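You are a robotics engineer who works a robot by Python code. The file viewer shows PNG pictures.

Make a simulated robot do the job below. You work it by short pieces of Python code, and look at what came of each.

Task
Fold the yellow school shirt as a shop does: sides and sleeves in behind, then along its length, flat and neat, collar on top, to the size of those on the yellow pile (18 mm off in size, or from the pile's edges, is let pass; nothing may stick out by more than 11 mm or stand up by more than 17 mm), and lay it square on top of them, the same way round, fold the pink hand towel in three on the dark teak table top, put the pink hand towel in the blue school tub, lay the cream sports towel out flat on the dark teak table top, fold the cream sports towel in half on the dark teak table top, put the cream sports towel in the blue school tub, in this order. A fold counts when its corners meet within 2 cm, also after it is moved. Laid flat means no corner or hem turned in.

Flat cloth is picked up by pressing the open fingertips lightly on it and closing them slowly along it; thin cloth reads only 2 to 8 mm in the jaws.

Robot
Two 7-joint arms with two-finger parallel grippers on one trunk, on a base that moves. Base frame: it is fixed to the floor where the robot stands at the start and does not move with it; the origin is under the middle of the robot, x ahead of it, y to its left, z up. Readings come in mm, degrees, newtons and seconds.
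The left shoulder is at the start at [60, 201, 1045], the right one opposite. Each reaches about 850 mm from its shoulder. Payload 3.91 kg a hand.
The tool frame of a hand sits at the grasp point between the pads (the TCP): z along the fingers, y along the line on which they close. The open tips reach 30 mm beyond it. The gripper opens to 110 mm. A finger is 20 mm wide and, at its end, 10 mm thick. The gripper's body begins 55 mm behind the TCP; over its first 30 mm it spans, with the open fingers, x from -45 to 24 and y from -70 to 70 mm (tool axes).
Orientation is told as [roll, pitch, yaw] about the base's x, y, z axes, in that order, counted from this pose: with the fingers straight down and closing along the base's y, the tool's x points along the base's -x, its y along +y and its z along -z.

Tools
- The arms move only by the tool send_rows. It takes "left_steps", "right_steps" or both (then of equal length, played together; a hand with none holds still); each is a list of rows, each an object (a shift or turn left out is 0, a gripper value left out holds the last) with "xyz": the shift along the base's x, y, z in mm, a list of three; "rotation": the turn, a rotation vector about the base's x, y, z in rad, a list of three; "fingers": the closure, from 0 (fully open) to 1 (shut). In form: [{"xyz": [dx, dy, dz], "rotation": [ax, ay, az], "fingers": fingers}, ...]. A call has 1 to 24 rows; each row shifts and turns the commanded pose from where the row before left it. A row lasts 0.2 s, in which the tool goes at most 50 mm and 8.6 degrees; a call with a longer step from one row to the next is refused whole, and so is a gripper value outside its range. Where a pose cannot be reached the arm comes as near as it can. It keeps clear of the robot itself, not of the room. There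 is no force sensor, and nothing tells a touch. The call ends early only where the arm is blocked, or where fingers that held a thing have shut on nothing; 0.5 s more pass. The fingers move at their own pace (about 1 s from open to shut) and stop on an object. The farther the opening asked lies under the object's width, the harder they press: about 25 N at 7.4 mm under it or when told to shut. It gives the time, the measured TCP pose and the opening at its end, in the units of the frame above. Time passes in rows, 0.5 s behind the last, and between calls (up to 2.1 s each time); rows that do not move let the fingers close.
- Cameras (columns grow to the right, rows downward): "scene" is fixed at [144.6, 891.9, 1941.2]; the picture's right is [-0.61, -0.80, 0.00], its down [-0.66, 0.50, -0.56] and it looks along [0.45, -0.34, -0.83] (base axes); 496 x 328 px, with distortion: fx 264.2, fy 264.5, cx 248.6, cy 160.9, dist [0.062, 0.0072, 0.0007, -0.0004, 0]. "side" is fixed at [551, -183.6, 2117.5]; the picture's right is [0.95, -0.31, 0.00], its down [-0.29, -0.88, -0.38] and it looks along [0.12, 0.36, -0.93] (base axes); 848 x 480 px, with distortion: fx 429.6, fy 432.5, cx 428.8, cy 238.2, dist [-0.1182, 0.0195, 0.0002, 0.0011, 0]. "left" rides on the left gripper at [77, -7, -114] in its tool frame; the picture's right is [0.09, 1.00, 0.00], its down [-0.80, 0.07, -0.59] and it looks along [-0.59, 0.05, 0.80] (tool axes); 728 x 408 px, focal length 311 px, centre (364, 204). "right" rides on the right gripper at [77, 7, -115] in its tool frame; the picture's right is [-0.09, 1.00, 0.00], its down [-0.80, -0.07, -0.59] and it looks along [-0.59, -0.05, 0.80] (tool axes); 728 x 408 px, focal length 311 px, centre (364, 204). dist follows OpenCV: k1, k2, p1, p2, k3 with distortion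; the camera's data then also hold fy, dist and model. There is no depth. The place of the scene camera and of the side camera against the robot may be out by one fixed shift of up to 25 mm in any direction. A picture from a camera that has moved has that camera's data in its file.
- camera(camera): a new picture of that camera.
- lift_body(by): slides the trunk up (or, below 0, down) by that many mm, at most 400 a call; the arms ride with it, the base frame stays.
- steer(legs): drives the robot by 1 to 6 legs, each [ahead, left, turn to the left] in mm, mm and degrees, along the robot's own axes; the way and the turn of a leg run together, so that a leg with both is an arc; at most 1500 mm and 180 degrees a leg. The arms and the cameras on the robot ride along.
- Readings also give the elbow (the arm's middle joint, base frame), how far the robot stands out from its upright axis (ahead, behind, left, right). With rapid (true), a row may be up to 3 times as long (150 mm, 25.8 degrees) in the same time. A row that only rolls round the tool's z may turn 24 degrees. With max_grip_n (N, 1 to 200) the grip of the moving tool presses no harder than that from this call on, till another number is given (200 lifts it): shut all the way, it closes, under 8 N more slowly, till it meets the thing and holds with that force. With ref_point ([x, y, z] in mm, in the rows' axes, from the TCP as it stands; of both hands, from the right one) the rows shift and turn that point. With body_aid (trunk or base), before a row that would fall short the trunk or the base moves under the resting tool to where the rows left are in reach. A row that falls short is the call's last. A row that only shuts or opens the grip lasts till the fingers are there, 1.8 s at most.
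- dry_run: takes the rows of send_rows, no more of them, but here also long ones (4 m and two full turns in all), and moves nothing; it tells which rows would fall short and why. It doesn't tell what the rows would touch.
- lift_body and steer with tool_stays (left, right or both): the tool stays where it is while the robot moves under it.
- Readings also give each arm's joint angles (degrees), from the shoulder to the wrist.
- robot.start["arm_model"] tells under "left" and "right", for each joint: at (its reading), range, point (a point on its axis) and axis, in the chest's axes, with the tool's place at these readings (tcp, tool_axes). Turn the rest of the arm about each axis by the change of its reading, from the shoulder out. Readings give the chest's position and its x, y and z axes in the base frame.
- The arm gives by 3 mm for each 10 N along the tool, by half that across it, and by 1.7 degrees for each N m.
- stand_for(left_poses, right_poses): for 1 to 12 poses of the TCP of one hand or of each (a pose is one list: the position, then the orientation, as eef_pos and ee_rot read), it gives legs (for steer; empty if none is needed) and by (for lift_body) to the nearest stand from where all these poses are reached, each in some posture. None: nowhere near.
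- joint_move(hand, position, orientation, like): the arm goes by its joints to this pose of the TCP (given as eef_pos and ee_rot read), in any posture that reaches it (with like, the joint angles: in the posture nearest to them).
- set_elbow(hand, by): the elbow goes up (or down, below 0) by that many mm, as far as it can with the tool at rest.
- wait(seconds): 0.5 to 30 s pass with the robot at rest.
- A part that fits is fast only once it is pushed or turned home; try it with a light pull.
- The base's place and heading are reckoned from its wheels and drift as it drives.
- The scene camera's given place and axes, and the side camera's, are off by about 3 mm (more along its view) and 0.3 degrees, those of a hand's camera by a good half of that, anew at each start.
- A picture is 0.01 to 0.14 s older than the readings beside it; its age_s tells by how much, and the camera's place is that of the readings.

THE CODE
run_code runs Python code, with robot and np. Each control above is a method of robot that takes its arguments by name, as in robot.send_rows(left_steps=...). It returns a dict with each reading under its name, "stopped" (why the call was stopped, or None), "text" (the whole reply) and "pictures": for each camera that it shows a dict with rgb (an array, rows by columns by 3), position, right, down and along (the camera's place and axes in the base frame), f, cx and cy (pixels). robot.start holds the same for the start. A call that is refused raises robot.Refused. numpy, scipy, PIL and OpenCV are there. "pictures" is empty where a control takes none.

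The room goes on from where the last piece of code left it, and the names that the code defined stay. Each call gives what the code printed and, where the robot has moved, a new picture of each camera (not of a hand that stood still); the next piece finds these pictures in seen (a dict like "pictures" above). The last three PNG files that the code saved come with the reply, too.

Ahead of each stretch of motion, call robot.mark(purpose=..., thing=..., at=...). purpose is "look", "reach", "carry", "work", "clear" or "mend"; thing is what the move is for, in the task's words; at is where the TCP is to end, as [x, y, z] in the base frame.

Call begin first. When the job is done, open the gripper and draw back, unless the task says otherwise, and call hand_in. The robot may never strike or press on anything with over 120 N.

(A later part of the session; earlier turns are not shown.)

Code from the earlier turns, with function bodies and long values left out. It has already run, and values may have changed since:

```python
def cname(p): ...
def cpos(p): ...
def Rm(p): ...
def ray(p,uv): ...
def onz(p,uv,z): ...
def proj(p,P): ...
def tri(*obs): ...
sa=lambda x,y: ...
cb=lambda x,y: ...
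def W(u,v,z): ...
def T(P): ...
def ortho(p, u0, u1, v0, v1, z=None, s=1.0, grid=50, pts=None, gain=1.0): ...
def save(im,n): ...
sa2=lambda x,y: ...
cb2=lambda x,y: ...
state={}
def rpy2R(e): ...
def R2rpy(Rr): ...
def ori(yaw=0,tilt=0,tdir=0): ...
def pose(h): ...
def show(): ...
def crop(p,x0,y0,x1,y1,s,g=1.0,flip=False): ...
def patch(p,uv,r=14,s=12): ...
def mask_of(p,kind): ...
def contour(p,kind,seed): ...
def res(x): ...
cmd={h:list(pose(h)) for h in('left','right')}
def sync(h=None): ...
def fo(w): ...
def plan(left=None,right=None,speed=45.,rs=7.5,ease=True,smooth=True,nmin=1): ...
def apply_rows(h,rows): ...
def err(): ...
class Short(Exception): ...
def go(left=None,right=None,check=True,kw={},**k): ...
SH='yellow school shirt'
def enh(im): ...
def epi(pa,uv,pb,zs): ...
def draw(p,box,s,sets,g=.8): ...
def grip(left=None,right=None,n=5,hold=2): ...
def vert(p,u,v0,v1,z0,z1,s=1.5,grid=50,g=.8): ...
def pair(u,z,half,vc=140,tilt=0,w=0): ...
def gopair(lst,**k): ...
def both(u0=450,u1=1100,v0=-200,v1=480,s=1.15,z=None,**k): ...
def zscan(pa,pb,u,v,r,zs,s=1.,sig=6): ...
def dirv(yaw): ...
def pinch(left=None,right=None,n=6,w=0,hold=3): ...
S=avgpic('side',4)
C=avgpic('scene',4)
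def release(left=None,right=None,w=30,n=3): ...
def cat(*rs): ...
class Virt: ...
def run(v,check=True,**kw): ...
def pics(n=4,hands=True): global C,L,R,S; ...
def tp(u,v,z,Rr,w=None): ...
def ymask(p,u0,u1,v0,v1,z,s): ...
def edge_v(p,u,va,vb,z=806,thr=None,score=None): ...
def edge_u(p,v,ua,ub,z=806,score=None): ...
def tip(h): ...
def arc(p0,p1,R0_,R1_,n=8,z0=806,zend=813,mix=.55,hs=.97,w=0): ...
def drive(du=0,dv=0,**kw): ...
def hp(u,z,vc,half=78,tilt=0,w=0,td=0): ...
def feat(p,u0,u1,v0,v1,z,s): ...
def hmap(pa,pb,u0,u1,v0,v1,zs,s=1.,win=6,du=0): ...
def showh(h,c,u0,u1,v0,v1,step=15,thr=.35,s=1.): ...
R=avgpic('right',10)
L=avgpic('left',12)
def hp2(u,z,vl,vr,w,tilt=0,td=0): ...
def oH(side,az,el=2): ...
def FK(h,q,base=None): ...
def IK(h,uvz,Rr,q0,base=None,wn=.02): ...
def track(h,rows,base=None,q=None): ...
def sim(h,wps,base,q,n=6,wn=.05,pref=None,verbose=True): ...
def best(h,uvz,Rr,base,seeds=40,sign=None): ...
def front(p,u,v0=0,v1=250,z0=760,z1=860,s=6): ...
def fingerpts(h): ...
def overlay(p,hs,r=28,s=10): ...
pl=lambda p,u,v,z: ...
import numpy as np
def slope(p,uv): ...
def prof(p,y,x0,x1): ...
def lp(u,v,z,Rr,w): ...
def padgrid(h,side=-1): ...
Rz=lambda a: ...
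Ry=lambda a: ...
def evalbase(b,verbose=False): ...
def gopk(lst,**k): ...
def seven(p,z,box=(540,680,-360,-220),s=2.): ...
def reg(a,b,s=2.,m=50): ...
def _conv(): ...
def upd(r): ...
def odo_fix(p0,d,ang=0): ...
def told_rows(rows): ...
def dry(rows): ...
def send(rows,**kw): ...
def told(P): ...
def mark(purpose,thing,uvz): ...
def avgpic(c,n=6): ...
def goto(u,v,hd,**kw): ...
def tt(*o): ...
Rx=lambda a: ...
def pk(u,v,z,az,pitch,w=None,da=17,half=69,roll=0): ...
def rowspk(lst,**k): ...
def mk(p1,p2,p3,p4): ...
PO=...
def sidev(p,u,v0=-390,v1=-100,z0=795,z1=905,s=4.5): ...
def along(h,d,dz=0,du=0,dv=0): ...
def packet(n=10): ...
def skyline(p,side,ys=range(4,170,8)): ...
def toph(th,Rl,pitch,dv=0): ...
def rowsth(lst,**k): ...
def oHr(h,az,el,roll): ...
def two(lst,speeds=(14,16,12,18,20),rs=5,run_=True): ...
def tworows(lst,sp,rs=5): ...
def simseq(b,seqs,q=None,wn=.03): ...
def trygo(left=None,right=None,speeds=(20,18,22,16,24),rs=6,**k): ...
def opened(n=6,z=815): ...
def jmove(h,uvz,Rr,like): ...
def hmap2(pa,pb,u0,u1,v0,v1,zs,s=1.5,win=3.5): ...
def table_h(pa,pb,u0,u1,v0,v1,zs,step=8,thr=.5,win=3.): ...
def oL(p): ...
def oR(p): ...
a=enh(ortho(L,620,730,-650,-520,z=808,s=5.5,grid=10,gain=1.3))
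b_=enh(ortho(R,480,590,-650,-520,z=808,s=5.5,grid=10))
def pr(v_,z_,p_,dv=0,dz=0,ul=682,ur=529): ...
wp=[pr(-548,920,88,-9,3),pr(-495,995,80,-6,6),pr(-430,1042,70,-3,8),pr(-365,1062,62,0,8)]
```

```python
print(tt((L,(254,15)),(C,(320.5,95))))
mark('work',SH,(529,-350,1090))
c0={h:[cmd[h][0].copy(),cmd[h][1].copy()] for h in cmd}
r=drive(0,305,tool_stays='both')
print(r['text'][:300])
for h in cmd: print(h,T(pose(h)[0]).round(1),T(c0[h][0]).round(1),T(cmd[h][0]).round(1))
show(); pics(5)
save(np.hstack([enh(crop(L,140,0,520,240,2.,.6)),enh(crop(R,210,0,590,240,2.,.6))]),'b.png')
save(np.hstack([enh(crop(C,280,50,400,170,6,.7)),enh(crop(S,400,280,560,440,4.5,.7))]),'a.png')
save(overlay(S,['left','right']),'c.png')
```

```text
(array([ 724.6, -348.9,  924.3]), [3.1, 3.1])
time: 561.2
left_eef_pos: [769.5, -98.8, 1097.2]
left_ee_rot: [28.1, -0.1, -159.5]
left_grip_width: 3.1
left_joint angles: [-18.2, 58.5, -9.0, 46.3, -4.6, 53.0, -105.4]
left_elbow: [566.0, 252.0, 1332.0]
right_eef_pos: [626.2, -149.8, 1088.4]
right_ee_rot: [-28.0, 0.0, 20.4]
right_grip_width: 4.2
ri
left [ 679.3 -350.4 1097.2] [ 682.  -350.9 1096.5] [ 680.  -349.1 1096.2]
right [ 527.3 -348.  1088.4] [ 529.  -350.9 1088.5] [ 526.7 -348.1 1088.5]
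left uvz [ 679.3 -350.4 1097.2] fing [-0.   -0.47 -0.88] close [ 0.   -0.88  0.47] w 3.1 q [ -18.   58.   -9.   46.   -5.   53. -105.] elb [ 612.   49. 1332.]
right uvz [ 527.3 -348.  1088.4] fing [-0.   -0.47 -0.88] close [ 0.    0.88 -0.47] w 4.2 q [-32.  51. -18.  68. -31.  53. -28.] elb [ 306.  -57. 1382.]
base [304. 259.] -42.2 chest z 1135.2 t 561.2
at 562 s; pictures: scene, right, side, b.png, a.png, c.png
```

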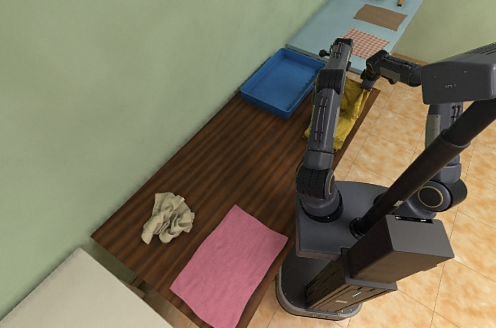

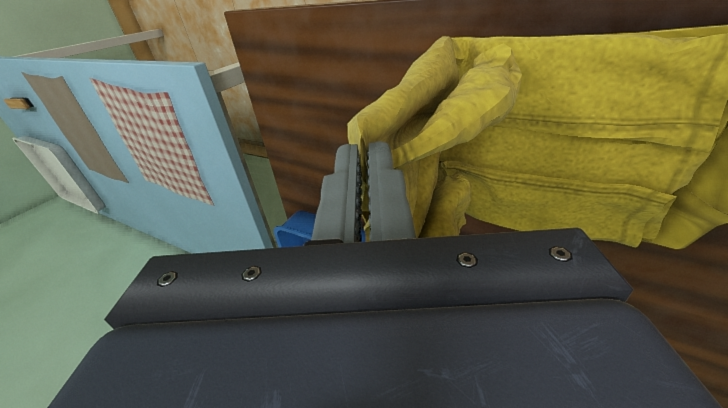

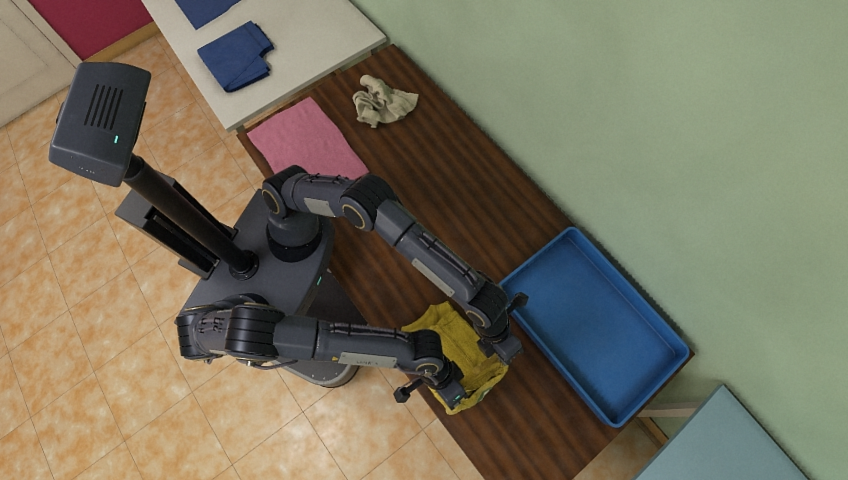

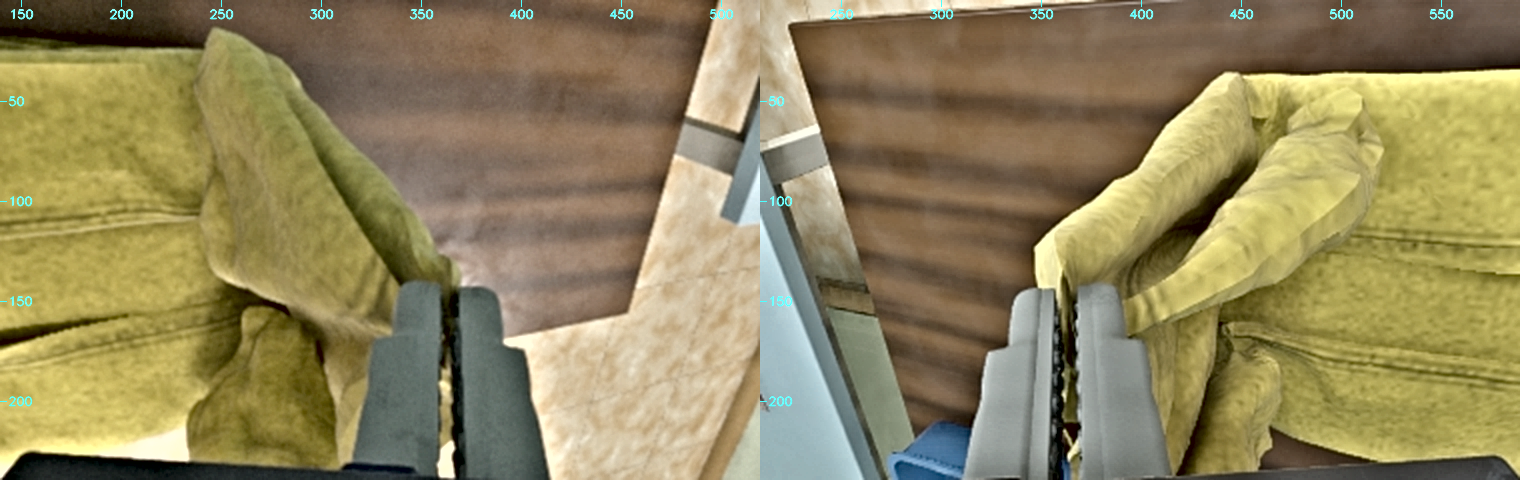

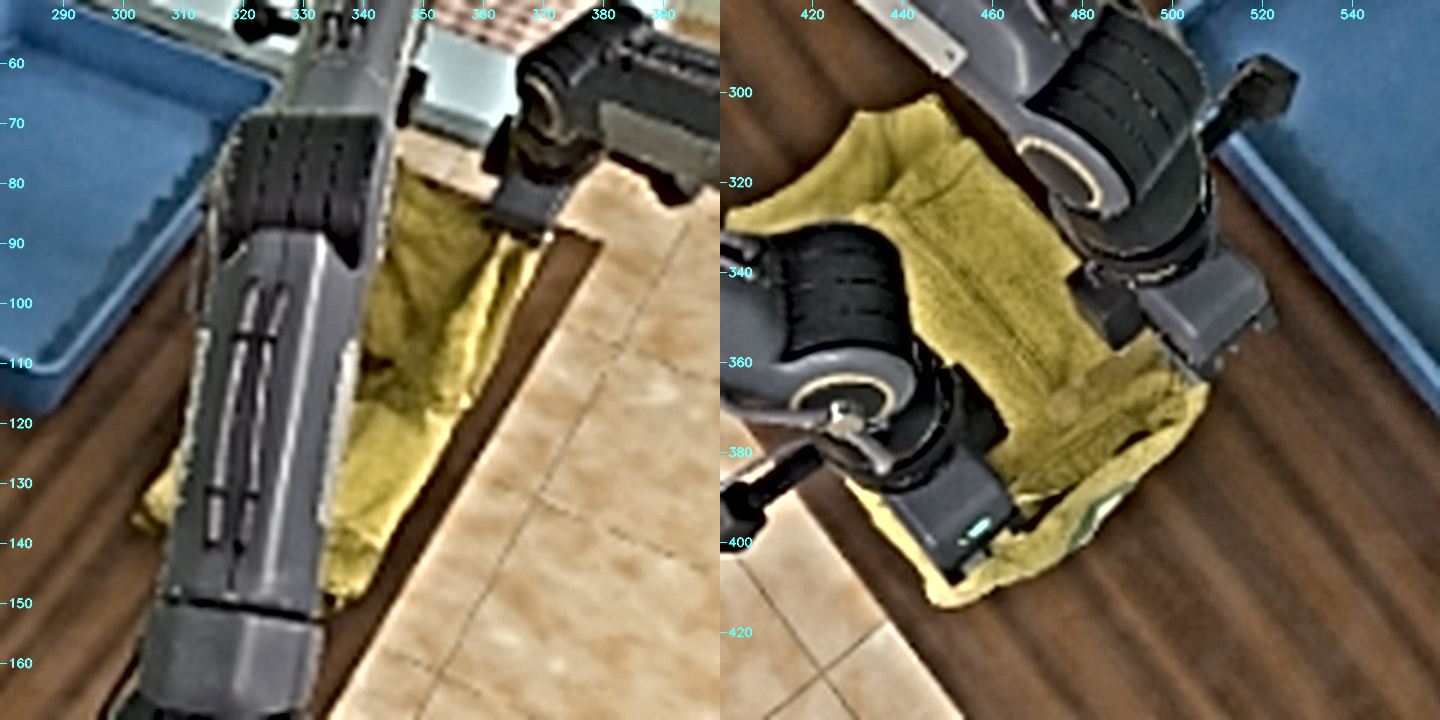

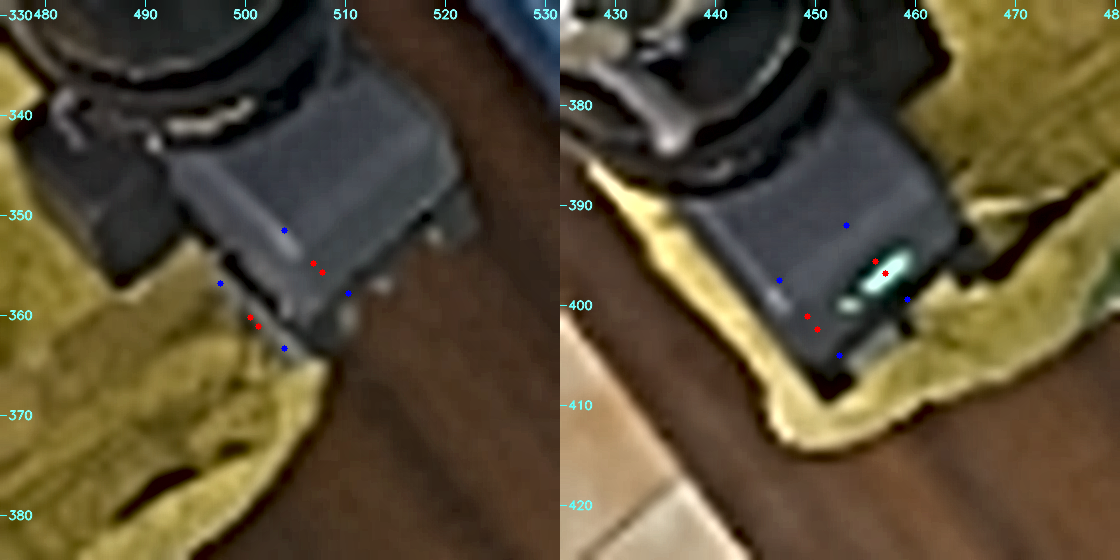

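```python
for nm,p,px in(('far corner',L,(249,14)),('far cuff inner',L,(247,135)),('far panel edge',L,(280,28)),('near corner',R,(506,44)),('near 2',R,(520,73)),('near 3',R,(473,65)),('near panel edge',R,(445,36)),('near inner',R,(503,115))):
    print(nm,[T(onz(p,px,z)).round() for z in(880,905,930,960)])
print('hem half far',T(onz(L,(200,30),860)).round(),'pile',T(onz(L,(200,22),845)).round(),'near',T(onz(R,(540,36),860)).round())
print(T(cpos(L)),T(cpos(R)))
save(enh(crop(L,0,0,400,240,3.6,.6)),'a.png');save(enh(crop(R,328,0,728,260,3.6,.6)),'b.png')
save(enh(crop(C,320,70,385,160,12,.7)),'c.png')
```

```text
far corner [array([ 720., -352.,  880.]), array([ 723., -347.,  905.]), array([ 726., -343.,  930.]), array([ 729., -337.,  960.])]
far cuff inner [array([ 612., -337.,  880.]), array([ 624., -333.,  905.]), array([ 635., -330.,  930.]), array([ 649., -325.,  960.])]
far panel edge [array([ 710., -378.,  880.]), array([ 714., -371.,  905.]), array([ 717., -364.,  930.]), array([ 722., -356.,  960.])]
near corner [array([ 506., -323.,  880.]), array([ 502., -320.,  905.]), array([ 497., -317.,  930.]), array([ 492., -314.,  960.])]
near 2 [array([ 529., -308.,  880.]), array([ 522., -306.,  905.]), array([ 516., -305.,  930.]), array([ 508., -303.,  960.])]
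near 3 [array([ 523., -347.,  880.]), array([ 517., -343.,  905.]), array([ 511., -338.,  930.]), array([ 504., -332.,  960.])]
near panel edge [array([ 500., -374.,  880.]), array([ 496., -367.,  905.]), array([ 492., -360.,  930.]), array([ 487., -352.,  960.])]
near inner [array([ 566., -315.,  880.]), array([ 557., -313.,  905.]), array([ 547., -311.,  930.]), array([ 536., -308.,  960.])]
hem half far [ 704. -314.  860.] pile [ 708. -316.  845.] near [ 504. -300.  860.]
[ 756.57118845 -291.40868828 1194.5       ] [ 450.528949   -288.44260125 1185.6       ]
at 562 s; pictures: a.png, b.png, c.png
```

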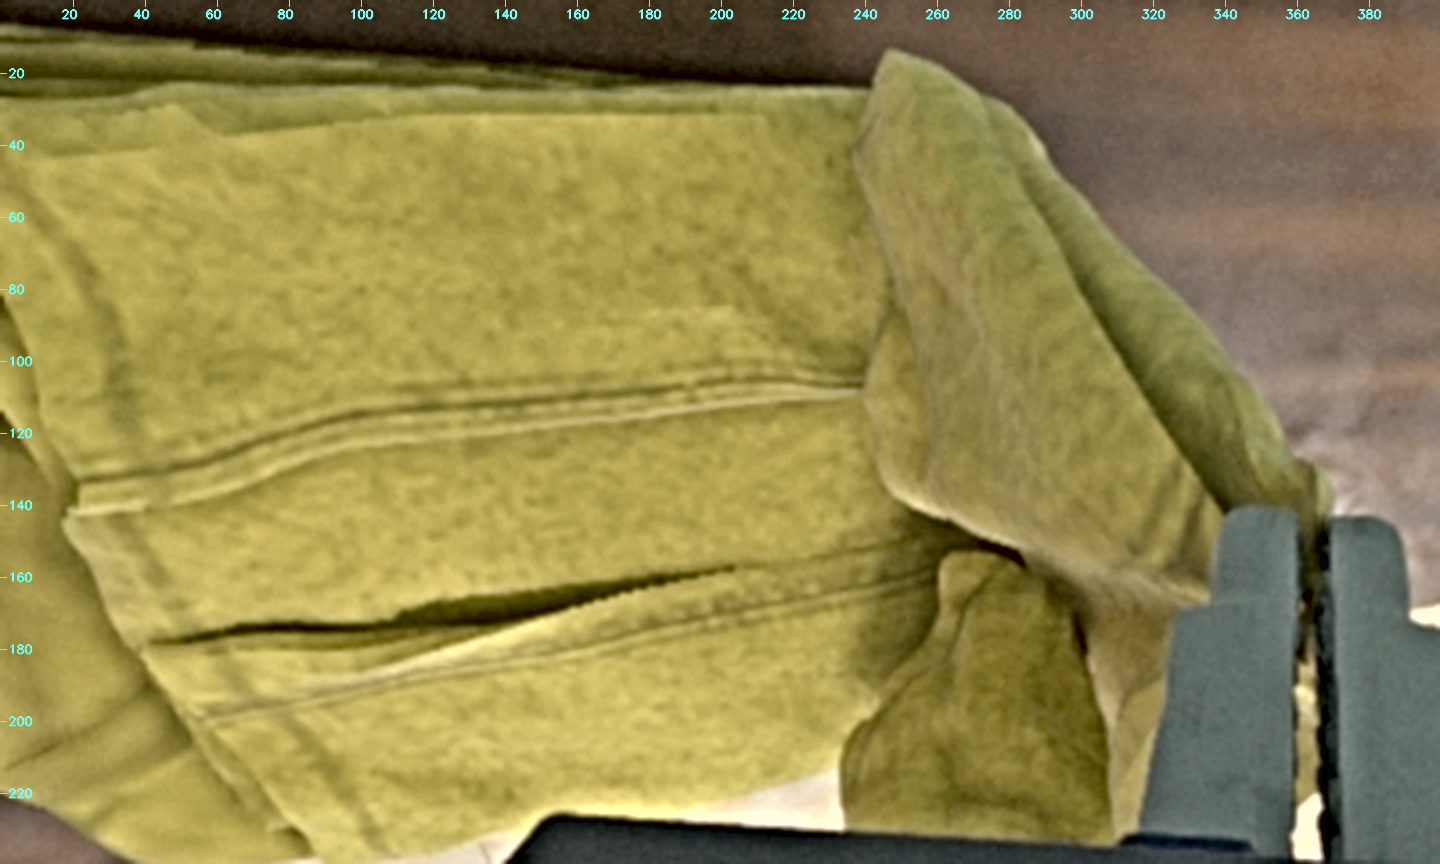

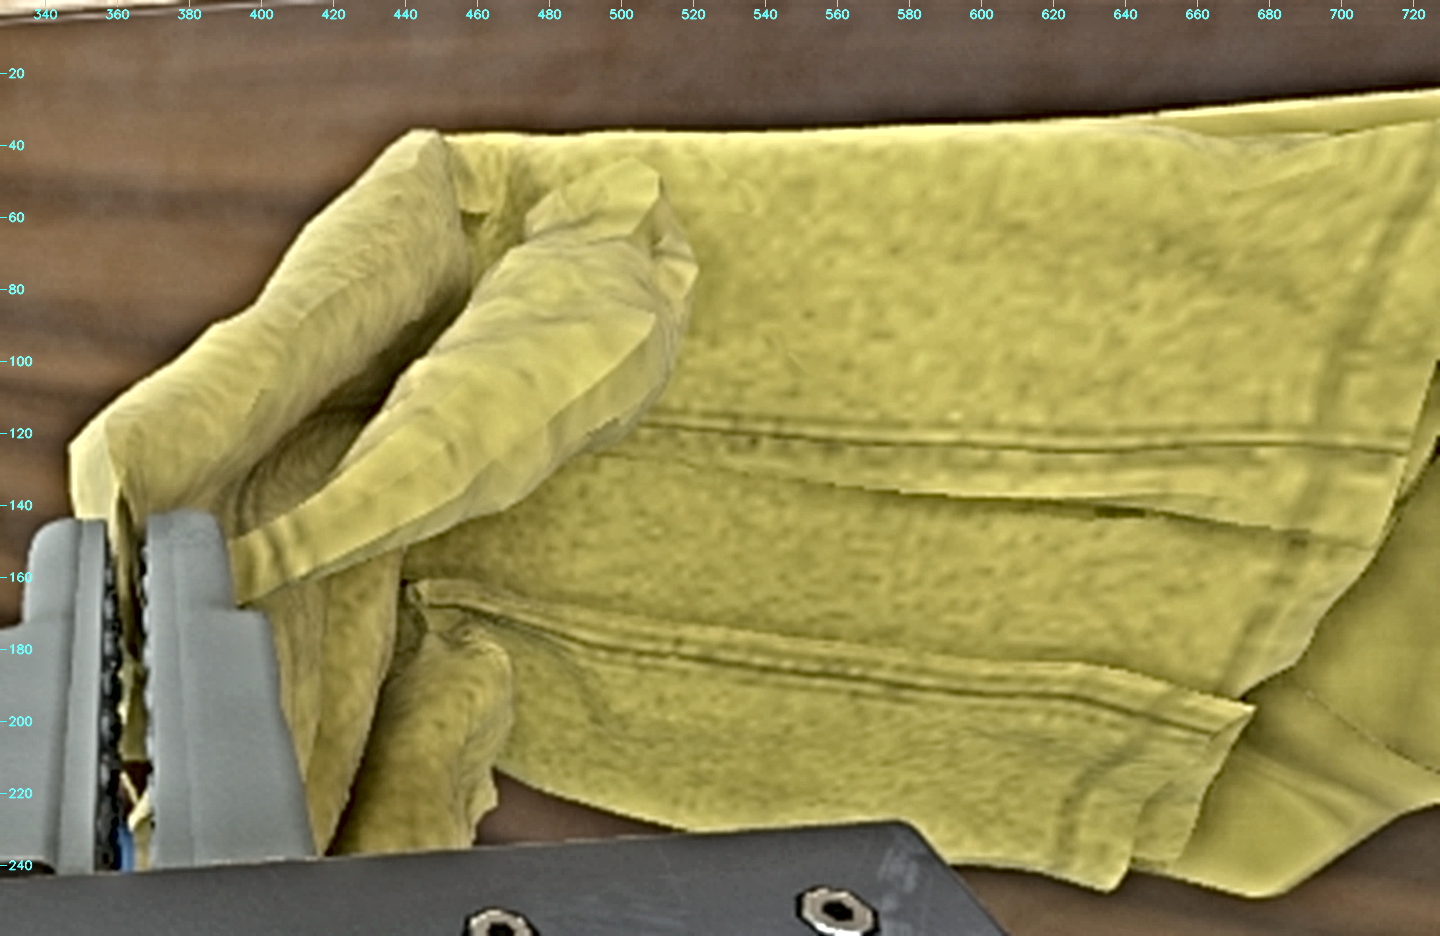

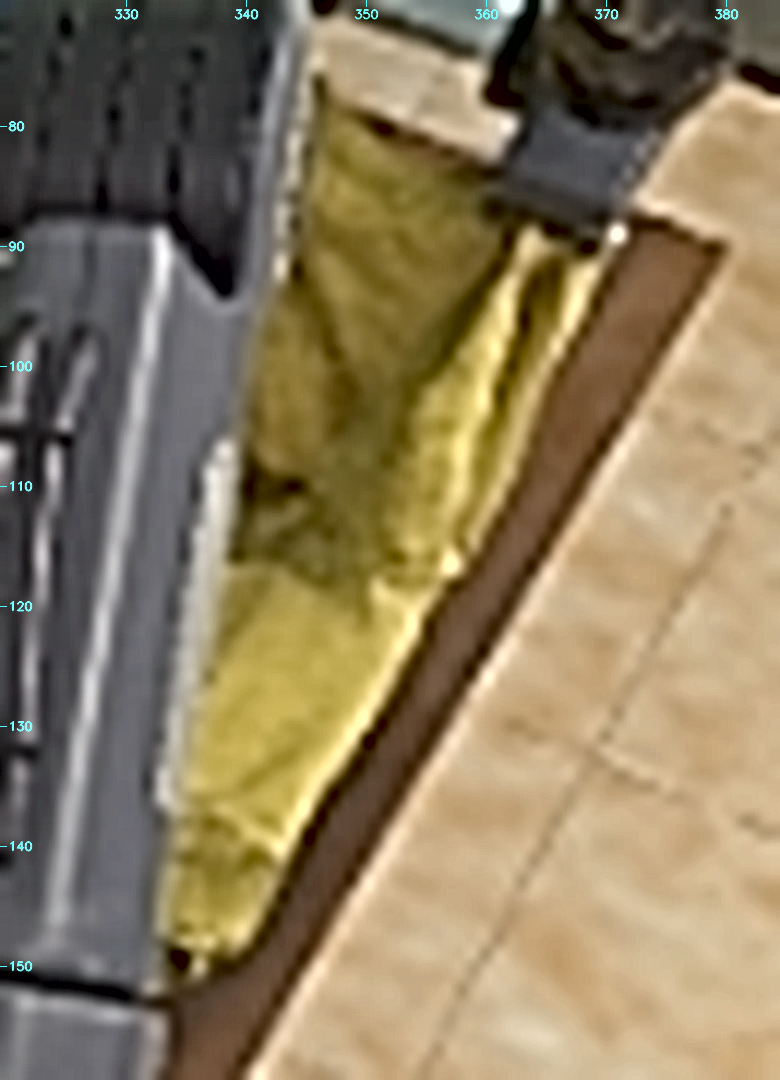

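```python
mark('work',SH,(529,-290,1075))
wp=[pr(-335,1058,59,0,8,ul=679,ur=529),pr(-305,1046,56,0,8,ul=677,ur=530)]
ok=trygo(left=[w[0] for w in wp],right=[w[1] for w in wp],speeds=(14,12,16,18),rs=6)
show(); pics(5)
save(enh(crop(L,60,0,460,240,3.6,.6)),'a.png');save(enh(crop(R,290,0,690,260,3.6,.6)),'b.png')
save(np.hstack([enh(crop(C,290,60,400,170,6.5,.7)),enh(crop(S,400,280,560,440,4.47,.7))[:715]]) if False else enh(crop(C,290,60,400,170,8,.7)),'c.png')
```

```text
left uvz [ 676.8 -289.3 1080.5] fing [ 0.   -0.55 -0.83] close [ 0.   -0.83  0.55] w 3.1 q [ -17.   46.   -8.   74.   -5.   33. -106.] elb [ 625.  105. 1382.]
right uvz [ 530.4 -288.3 1071. ] fing [-0.   -0.55 -0.83] close [-0.    0.83 -0.55] w 4.2 q [-43.  49. -25.  83. -38.  44. -13.] elb [ 315.   -9. 1403.]
base [304. 259.] -42.2 chest z 1135.2 t 563.2
at 565 s; pictures: scene, right, left, side, a.png, b.png, c.png
```

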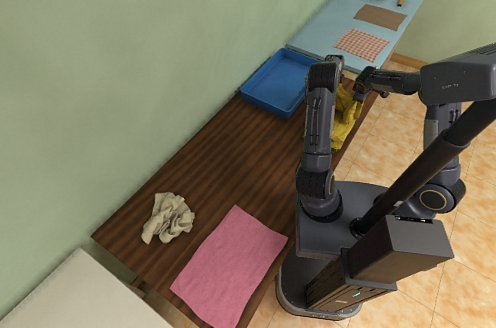

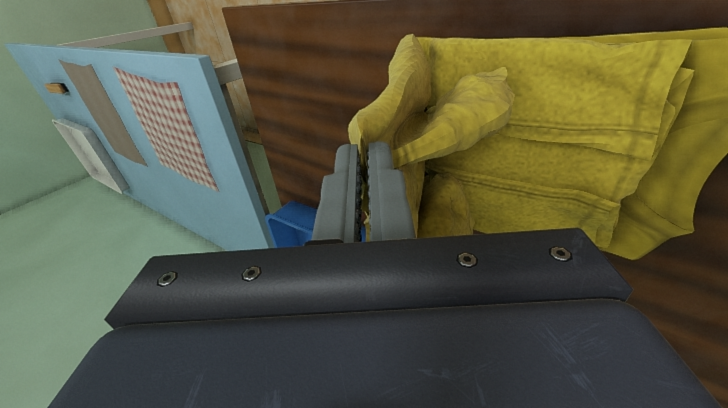

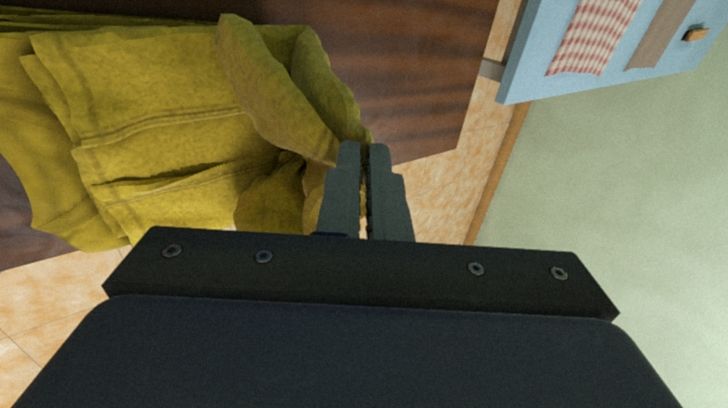

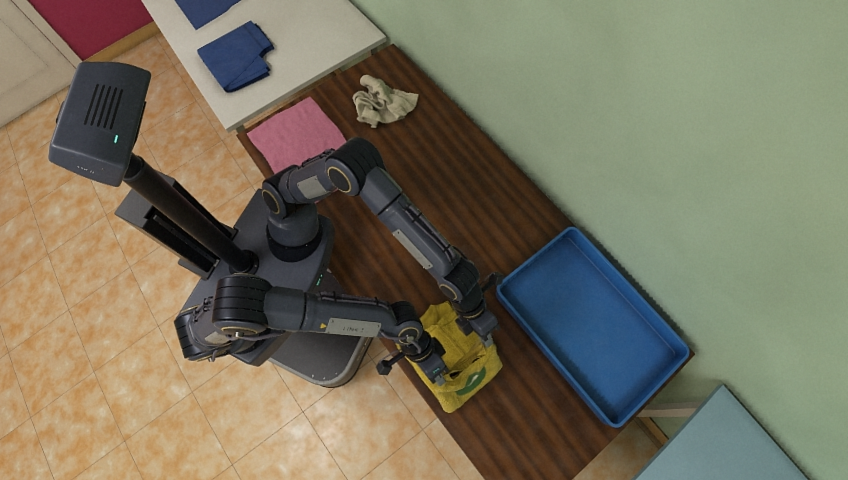

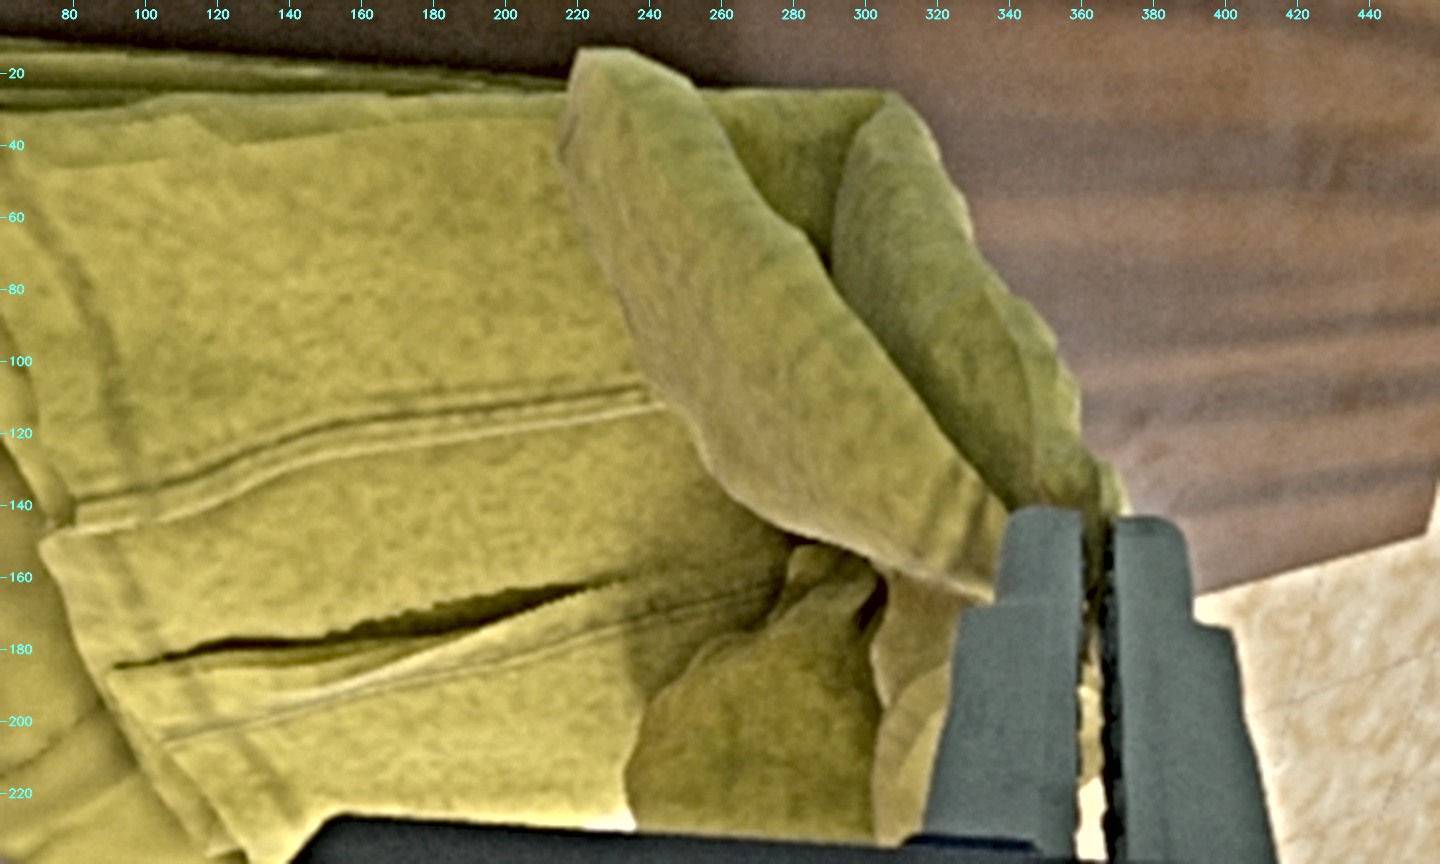

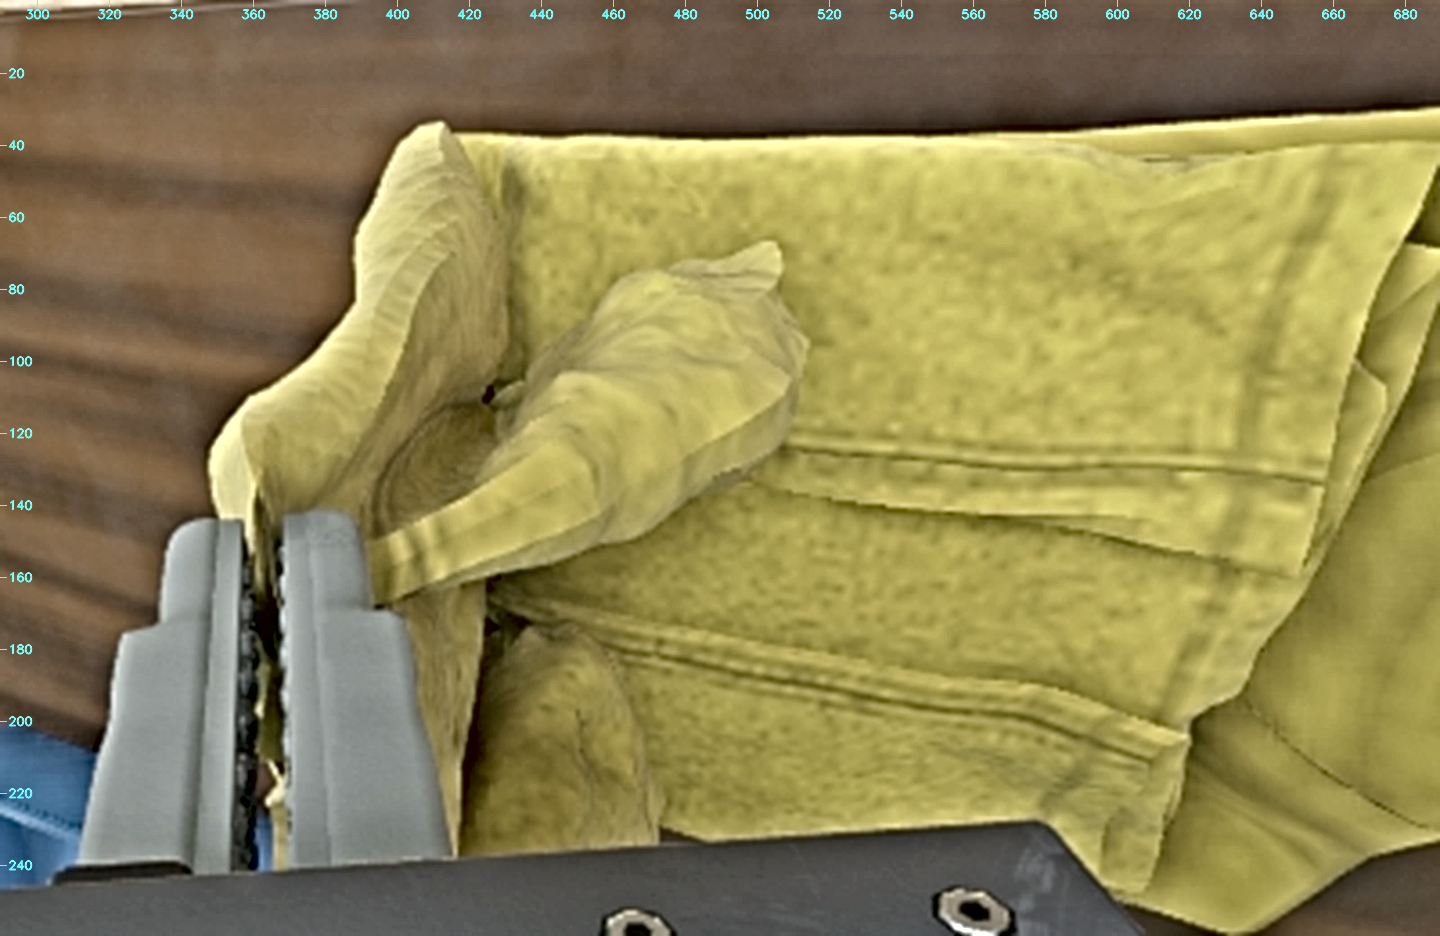

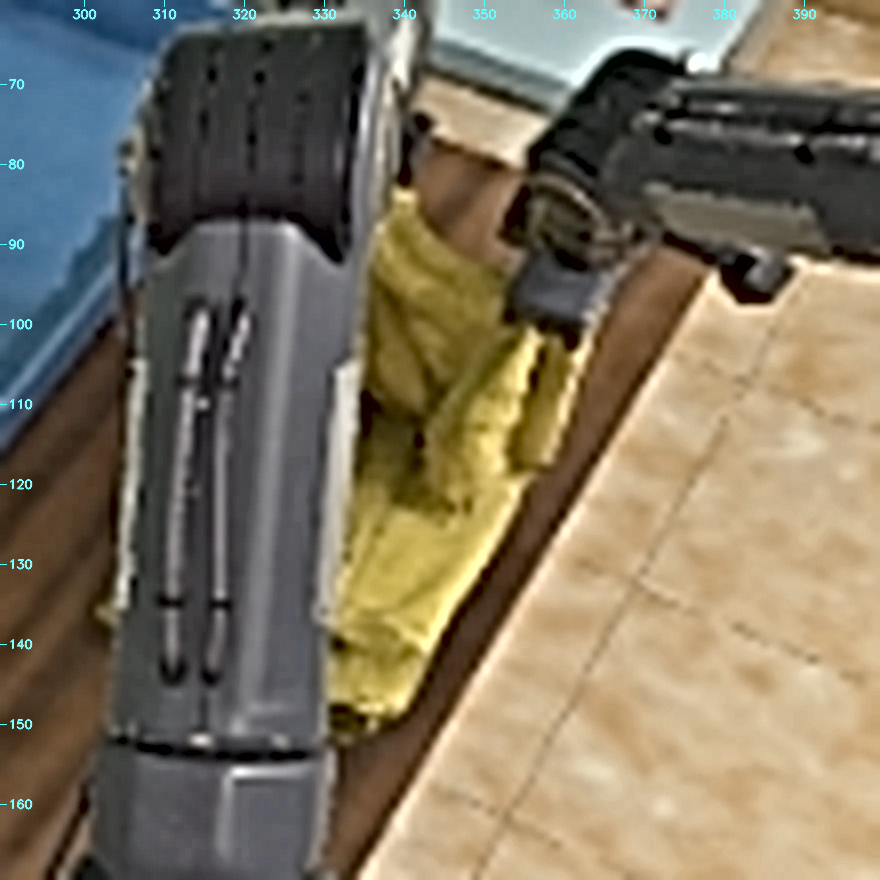

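```python
for nm,p,px in(('far corner',L,(225,13)),('far cuff inner',L,(260,133)),('far panel edge',L,(306,26)),('near corner',R,(505,67)),('near 2',R,(514,96)),('near panel edge',R,(411,34)),('near inner',R,(503,128))):
    print(nm,[T(onz(p,px,z)).round() for z in(865,885,905,930)])
print('hem half far',T(onz(L,(200,25),856)).round(),T(onz(L,(120,26),856)).round(),'pile',T(onz(L,(200,20),845)).round(),'near',T(onz(R,(540,38),860)).round())
print(tt((R,(505,67)),(C,(347.5,122.5))))
save(enh(ortho(S,470,760,-400,-100,z=880,s=3.5,grid=20,pts=PO)),'a.png')
```

```text
far corner [array([ 718., -293.,  865.]), array([ 720., -288.,  885.]), array([ 722., -284.,  905.]), array([ 725., -278.,  930.])]
far cuff inner [array([ 611., -311.,  865.]), array([ 620., -305.,  885.]), array([ 630., -299.,  905.]), array([ 641., -291.,  930.])]
far panel edge [array([ 709., -365.,  865.]), array([ 712., -355.,  885.]), array([ 715., -346.,  905.]), array([ 719., -334.,  930.])]
near corner [array([ 525., -280.,  865.]), array([ 521., -276.,  885.]), array([ 516., -272.,  905.]), array([ 510., -267.,  930.])]
near 2 [array([ 549., -269.,  865.]), array([ 542., -265.,  885.]), array([ 536., -262.,  905.]), array([ 528., -258.,  930.])]
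near panel edge [array([ 501., -369.,  865.]), array([ 498., -359.,  885.]), array([ 495., -349.,  905.]), array([ 491., -336.,  930.])]
near inner [array([ 579., -273.,  865.]), array([ 570., -269.,  885.]), array([ 562., -265.,  905.]), array([ 551., -261.,  930.])]
hem half far [ 708. -274.  856.] [ 706. -220.  856.] pile [ 710. -277.  845.] near [ 504. -259.  860.]
(array([ 523.9, -276.7,  886.5]), [3.6, 3.6])
at 565 s; pictures: a.png
```

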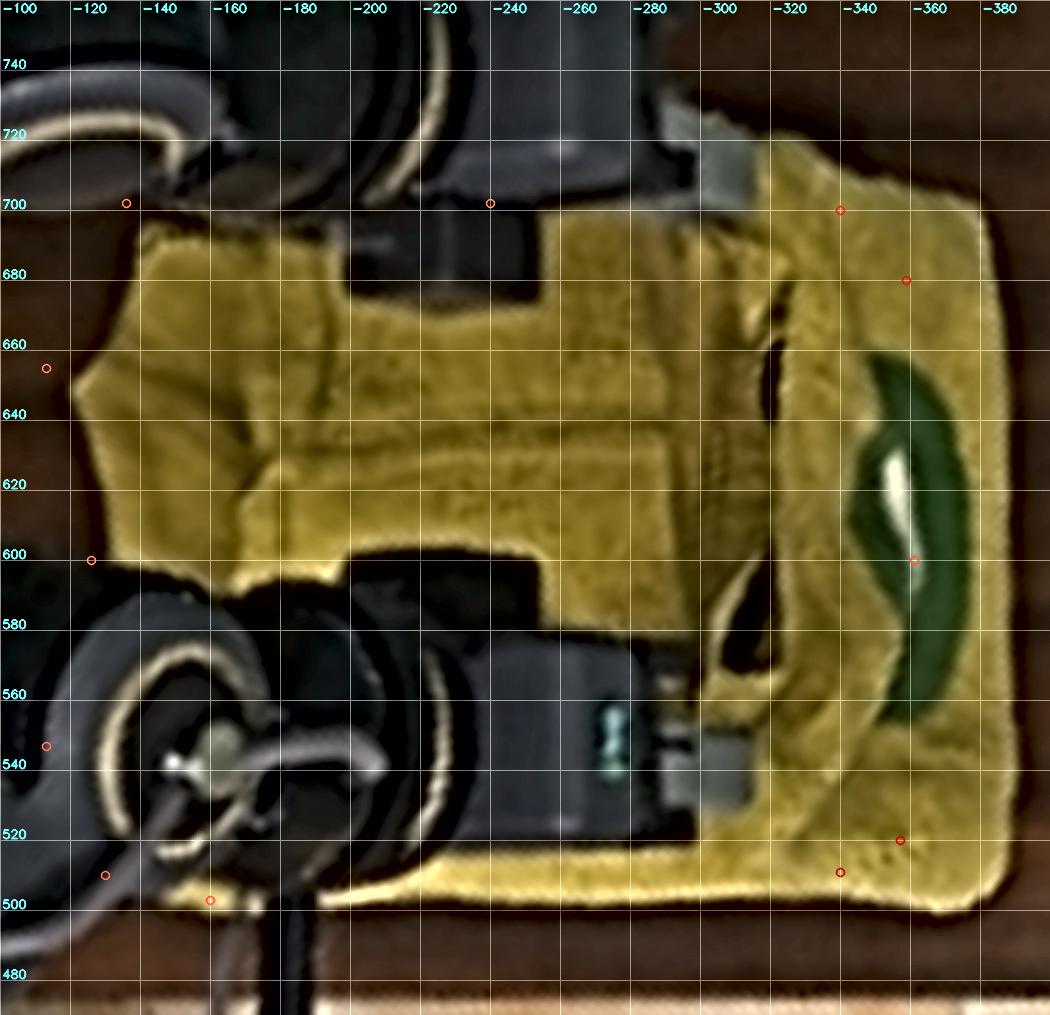

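```python
mark('work',SH,(527,-240,1030))
wp=[pr(-283,1034,54,0,7,ul=664,ur=526),pr(-258,1008,51,0,5,ul=660,ur=524)]
ok=trygo(left=[w[0] for w in wp],right=[w[1] for w in wp],speeds=(12,14,10,16,18),rs=6)
show(); pics(5)
save(enh(crop(L,60,0,460,240,3.6,.6)),'a.png');save(enh(crop(R,290,0,690,260,3.6,.6)),'b.png')
save(enh(ortho(S,470,760,-400,-100,z=870,s=3.,grid=20,pts=PO)),'c.png')
```

```text
left uvz [ 659.7 -239.5 1037.8] fing [ 0.   -0.63 -0.78] close [ 0.01 -0.78  0.63] w 3.1 q [ -15.   41.   -7.   94.   -6.   12. -107.] elb [ 636.  131. 1396.]
right uvz [ 525.2 -238.7 1031.5] fing [-0.   -0.63 -0.78] close [-0.01  0.78 -0.63] w 4.2 q [-54.  53. -32.  95. -46.  35.   4.] elb [ 344.   39. 1401.]
base [304. 259.] -42.2 chest z 1135.2 t 566.5
at 567 s; pictures: scene, right, left, side, a.png, b.png, c.png
```

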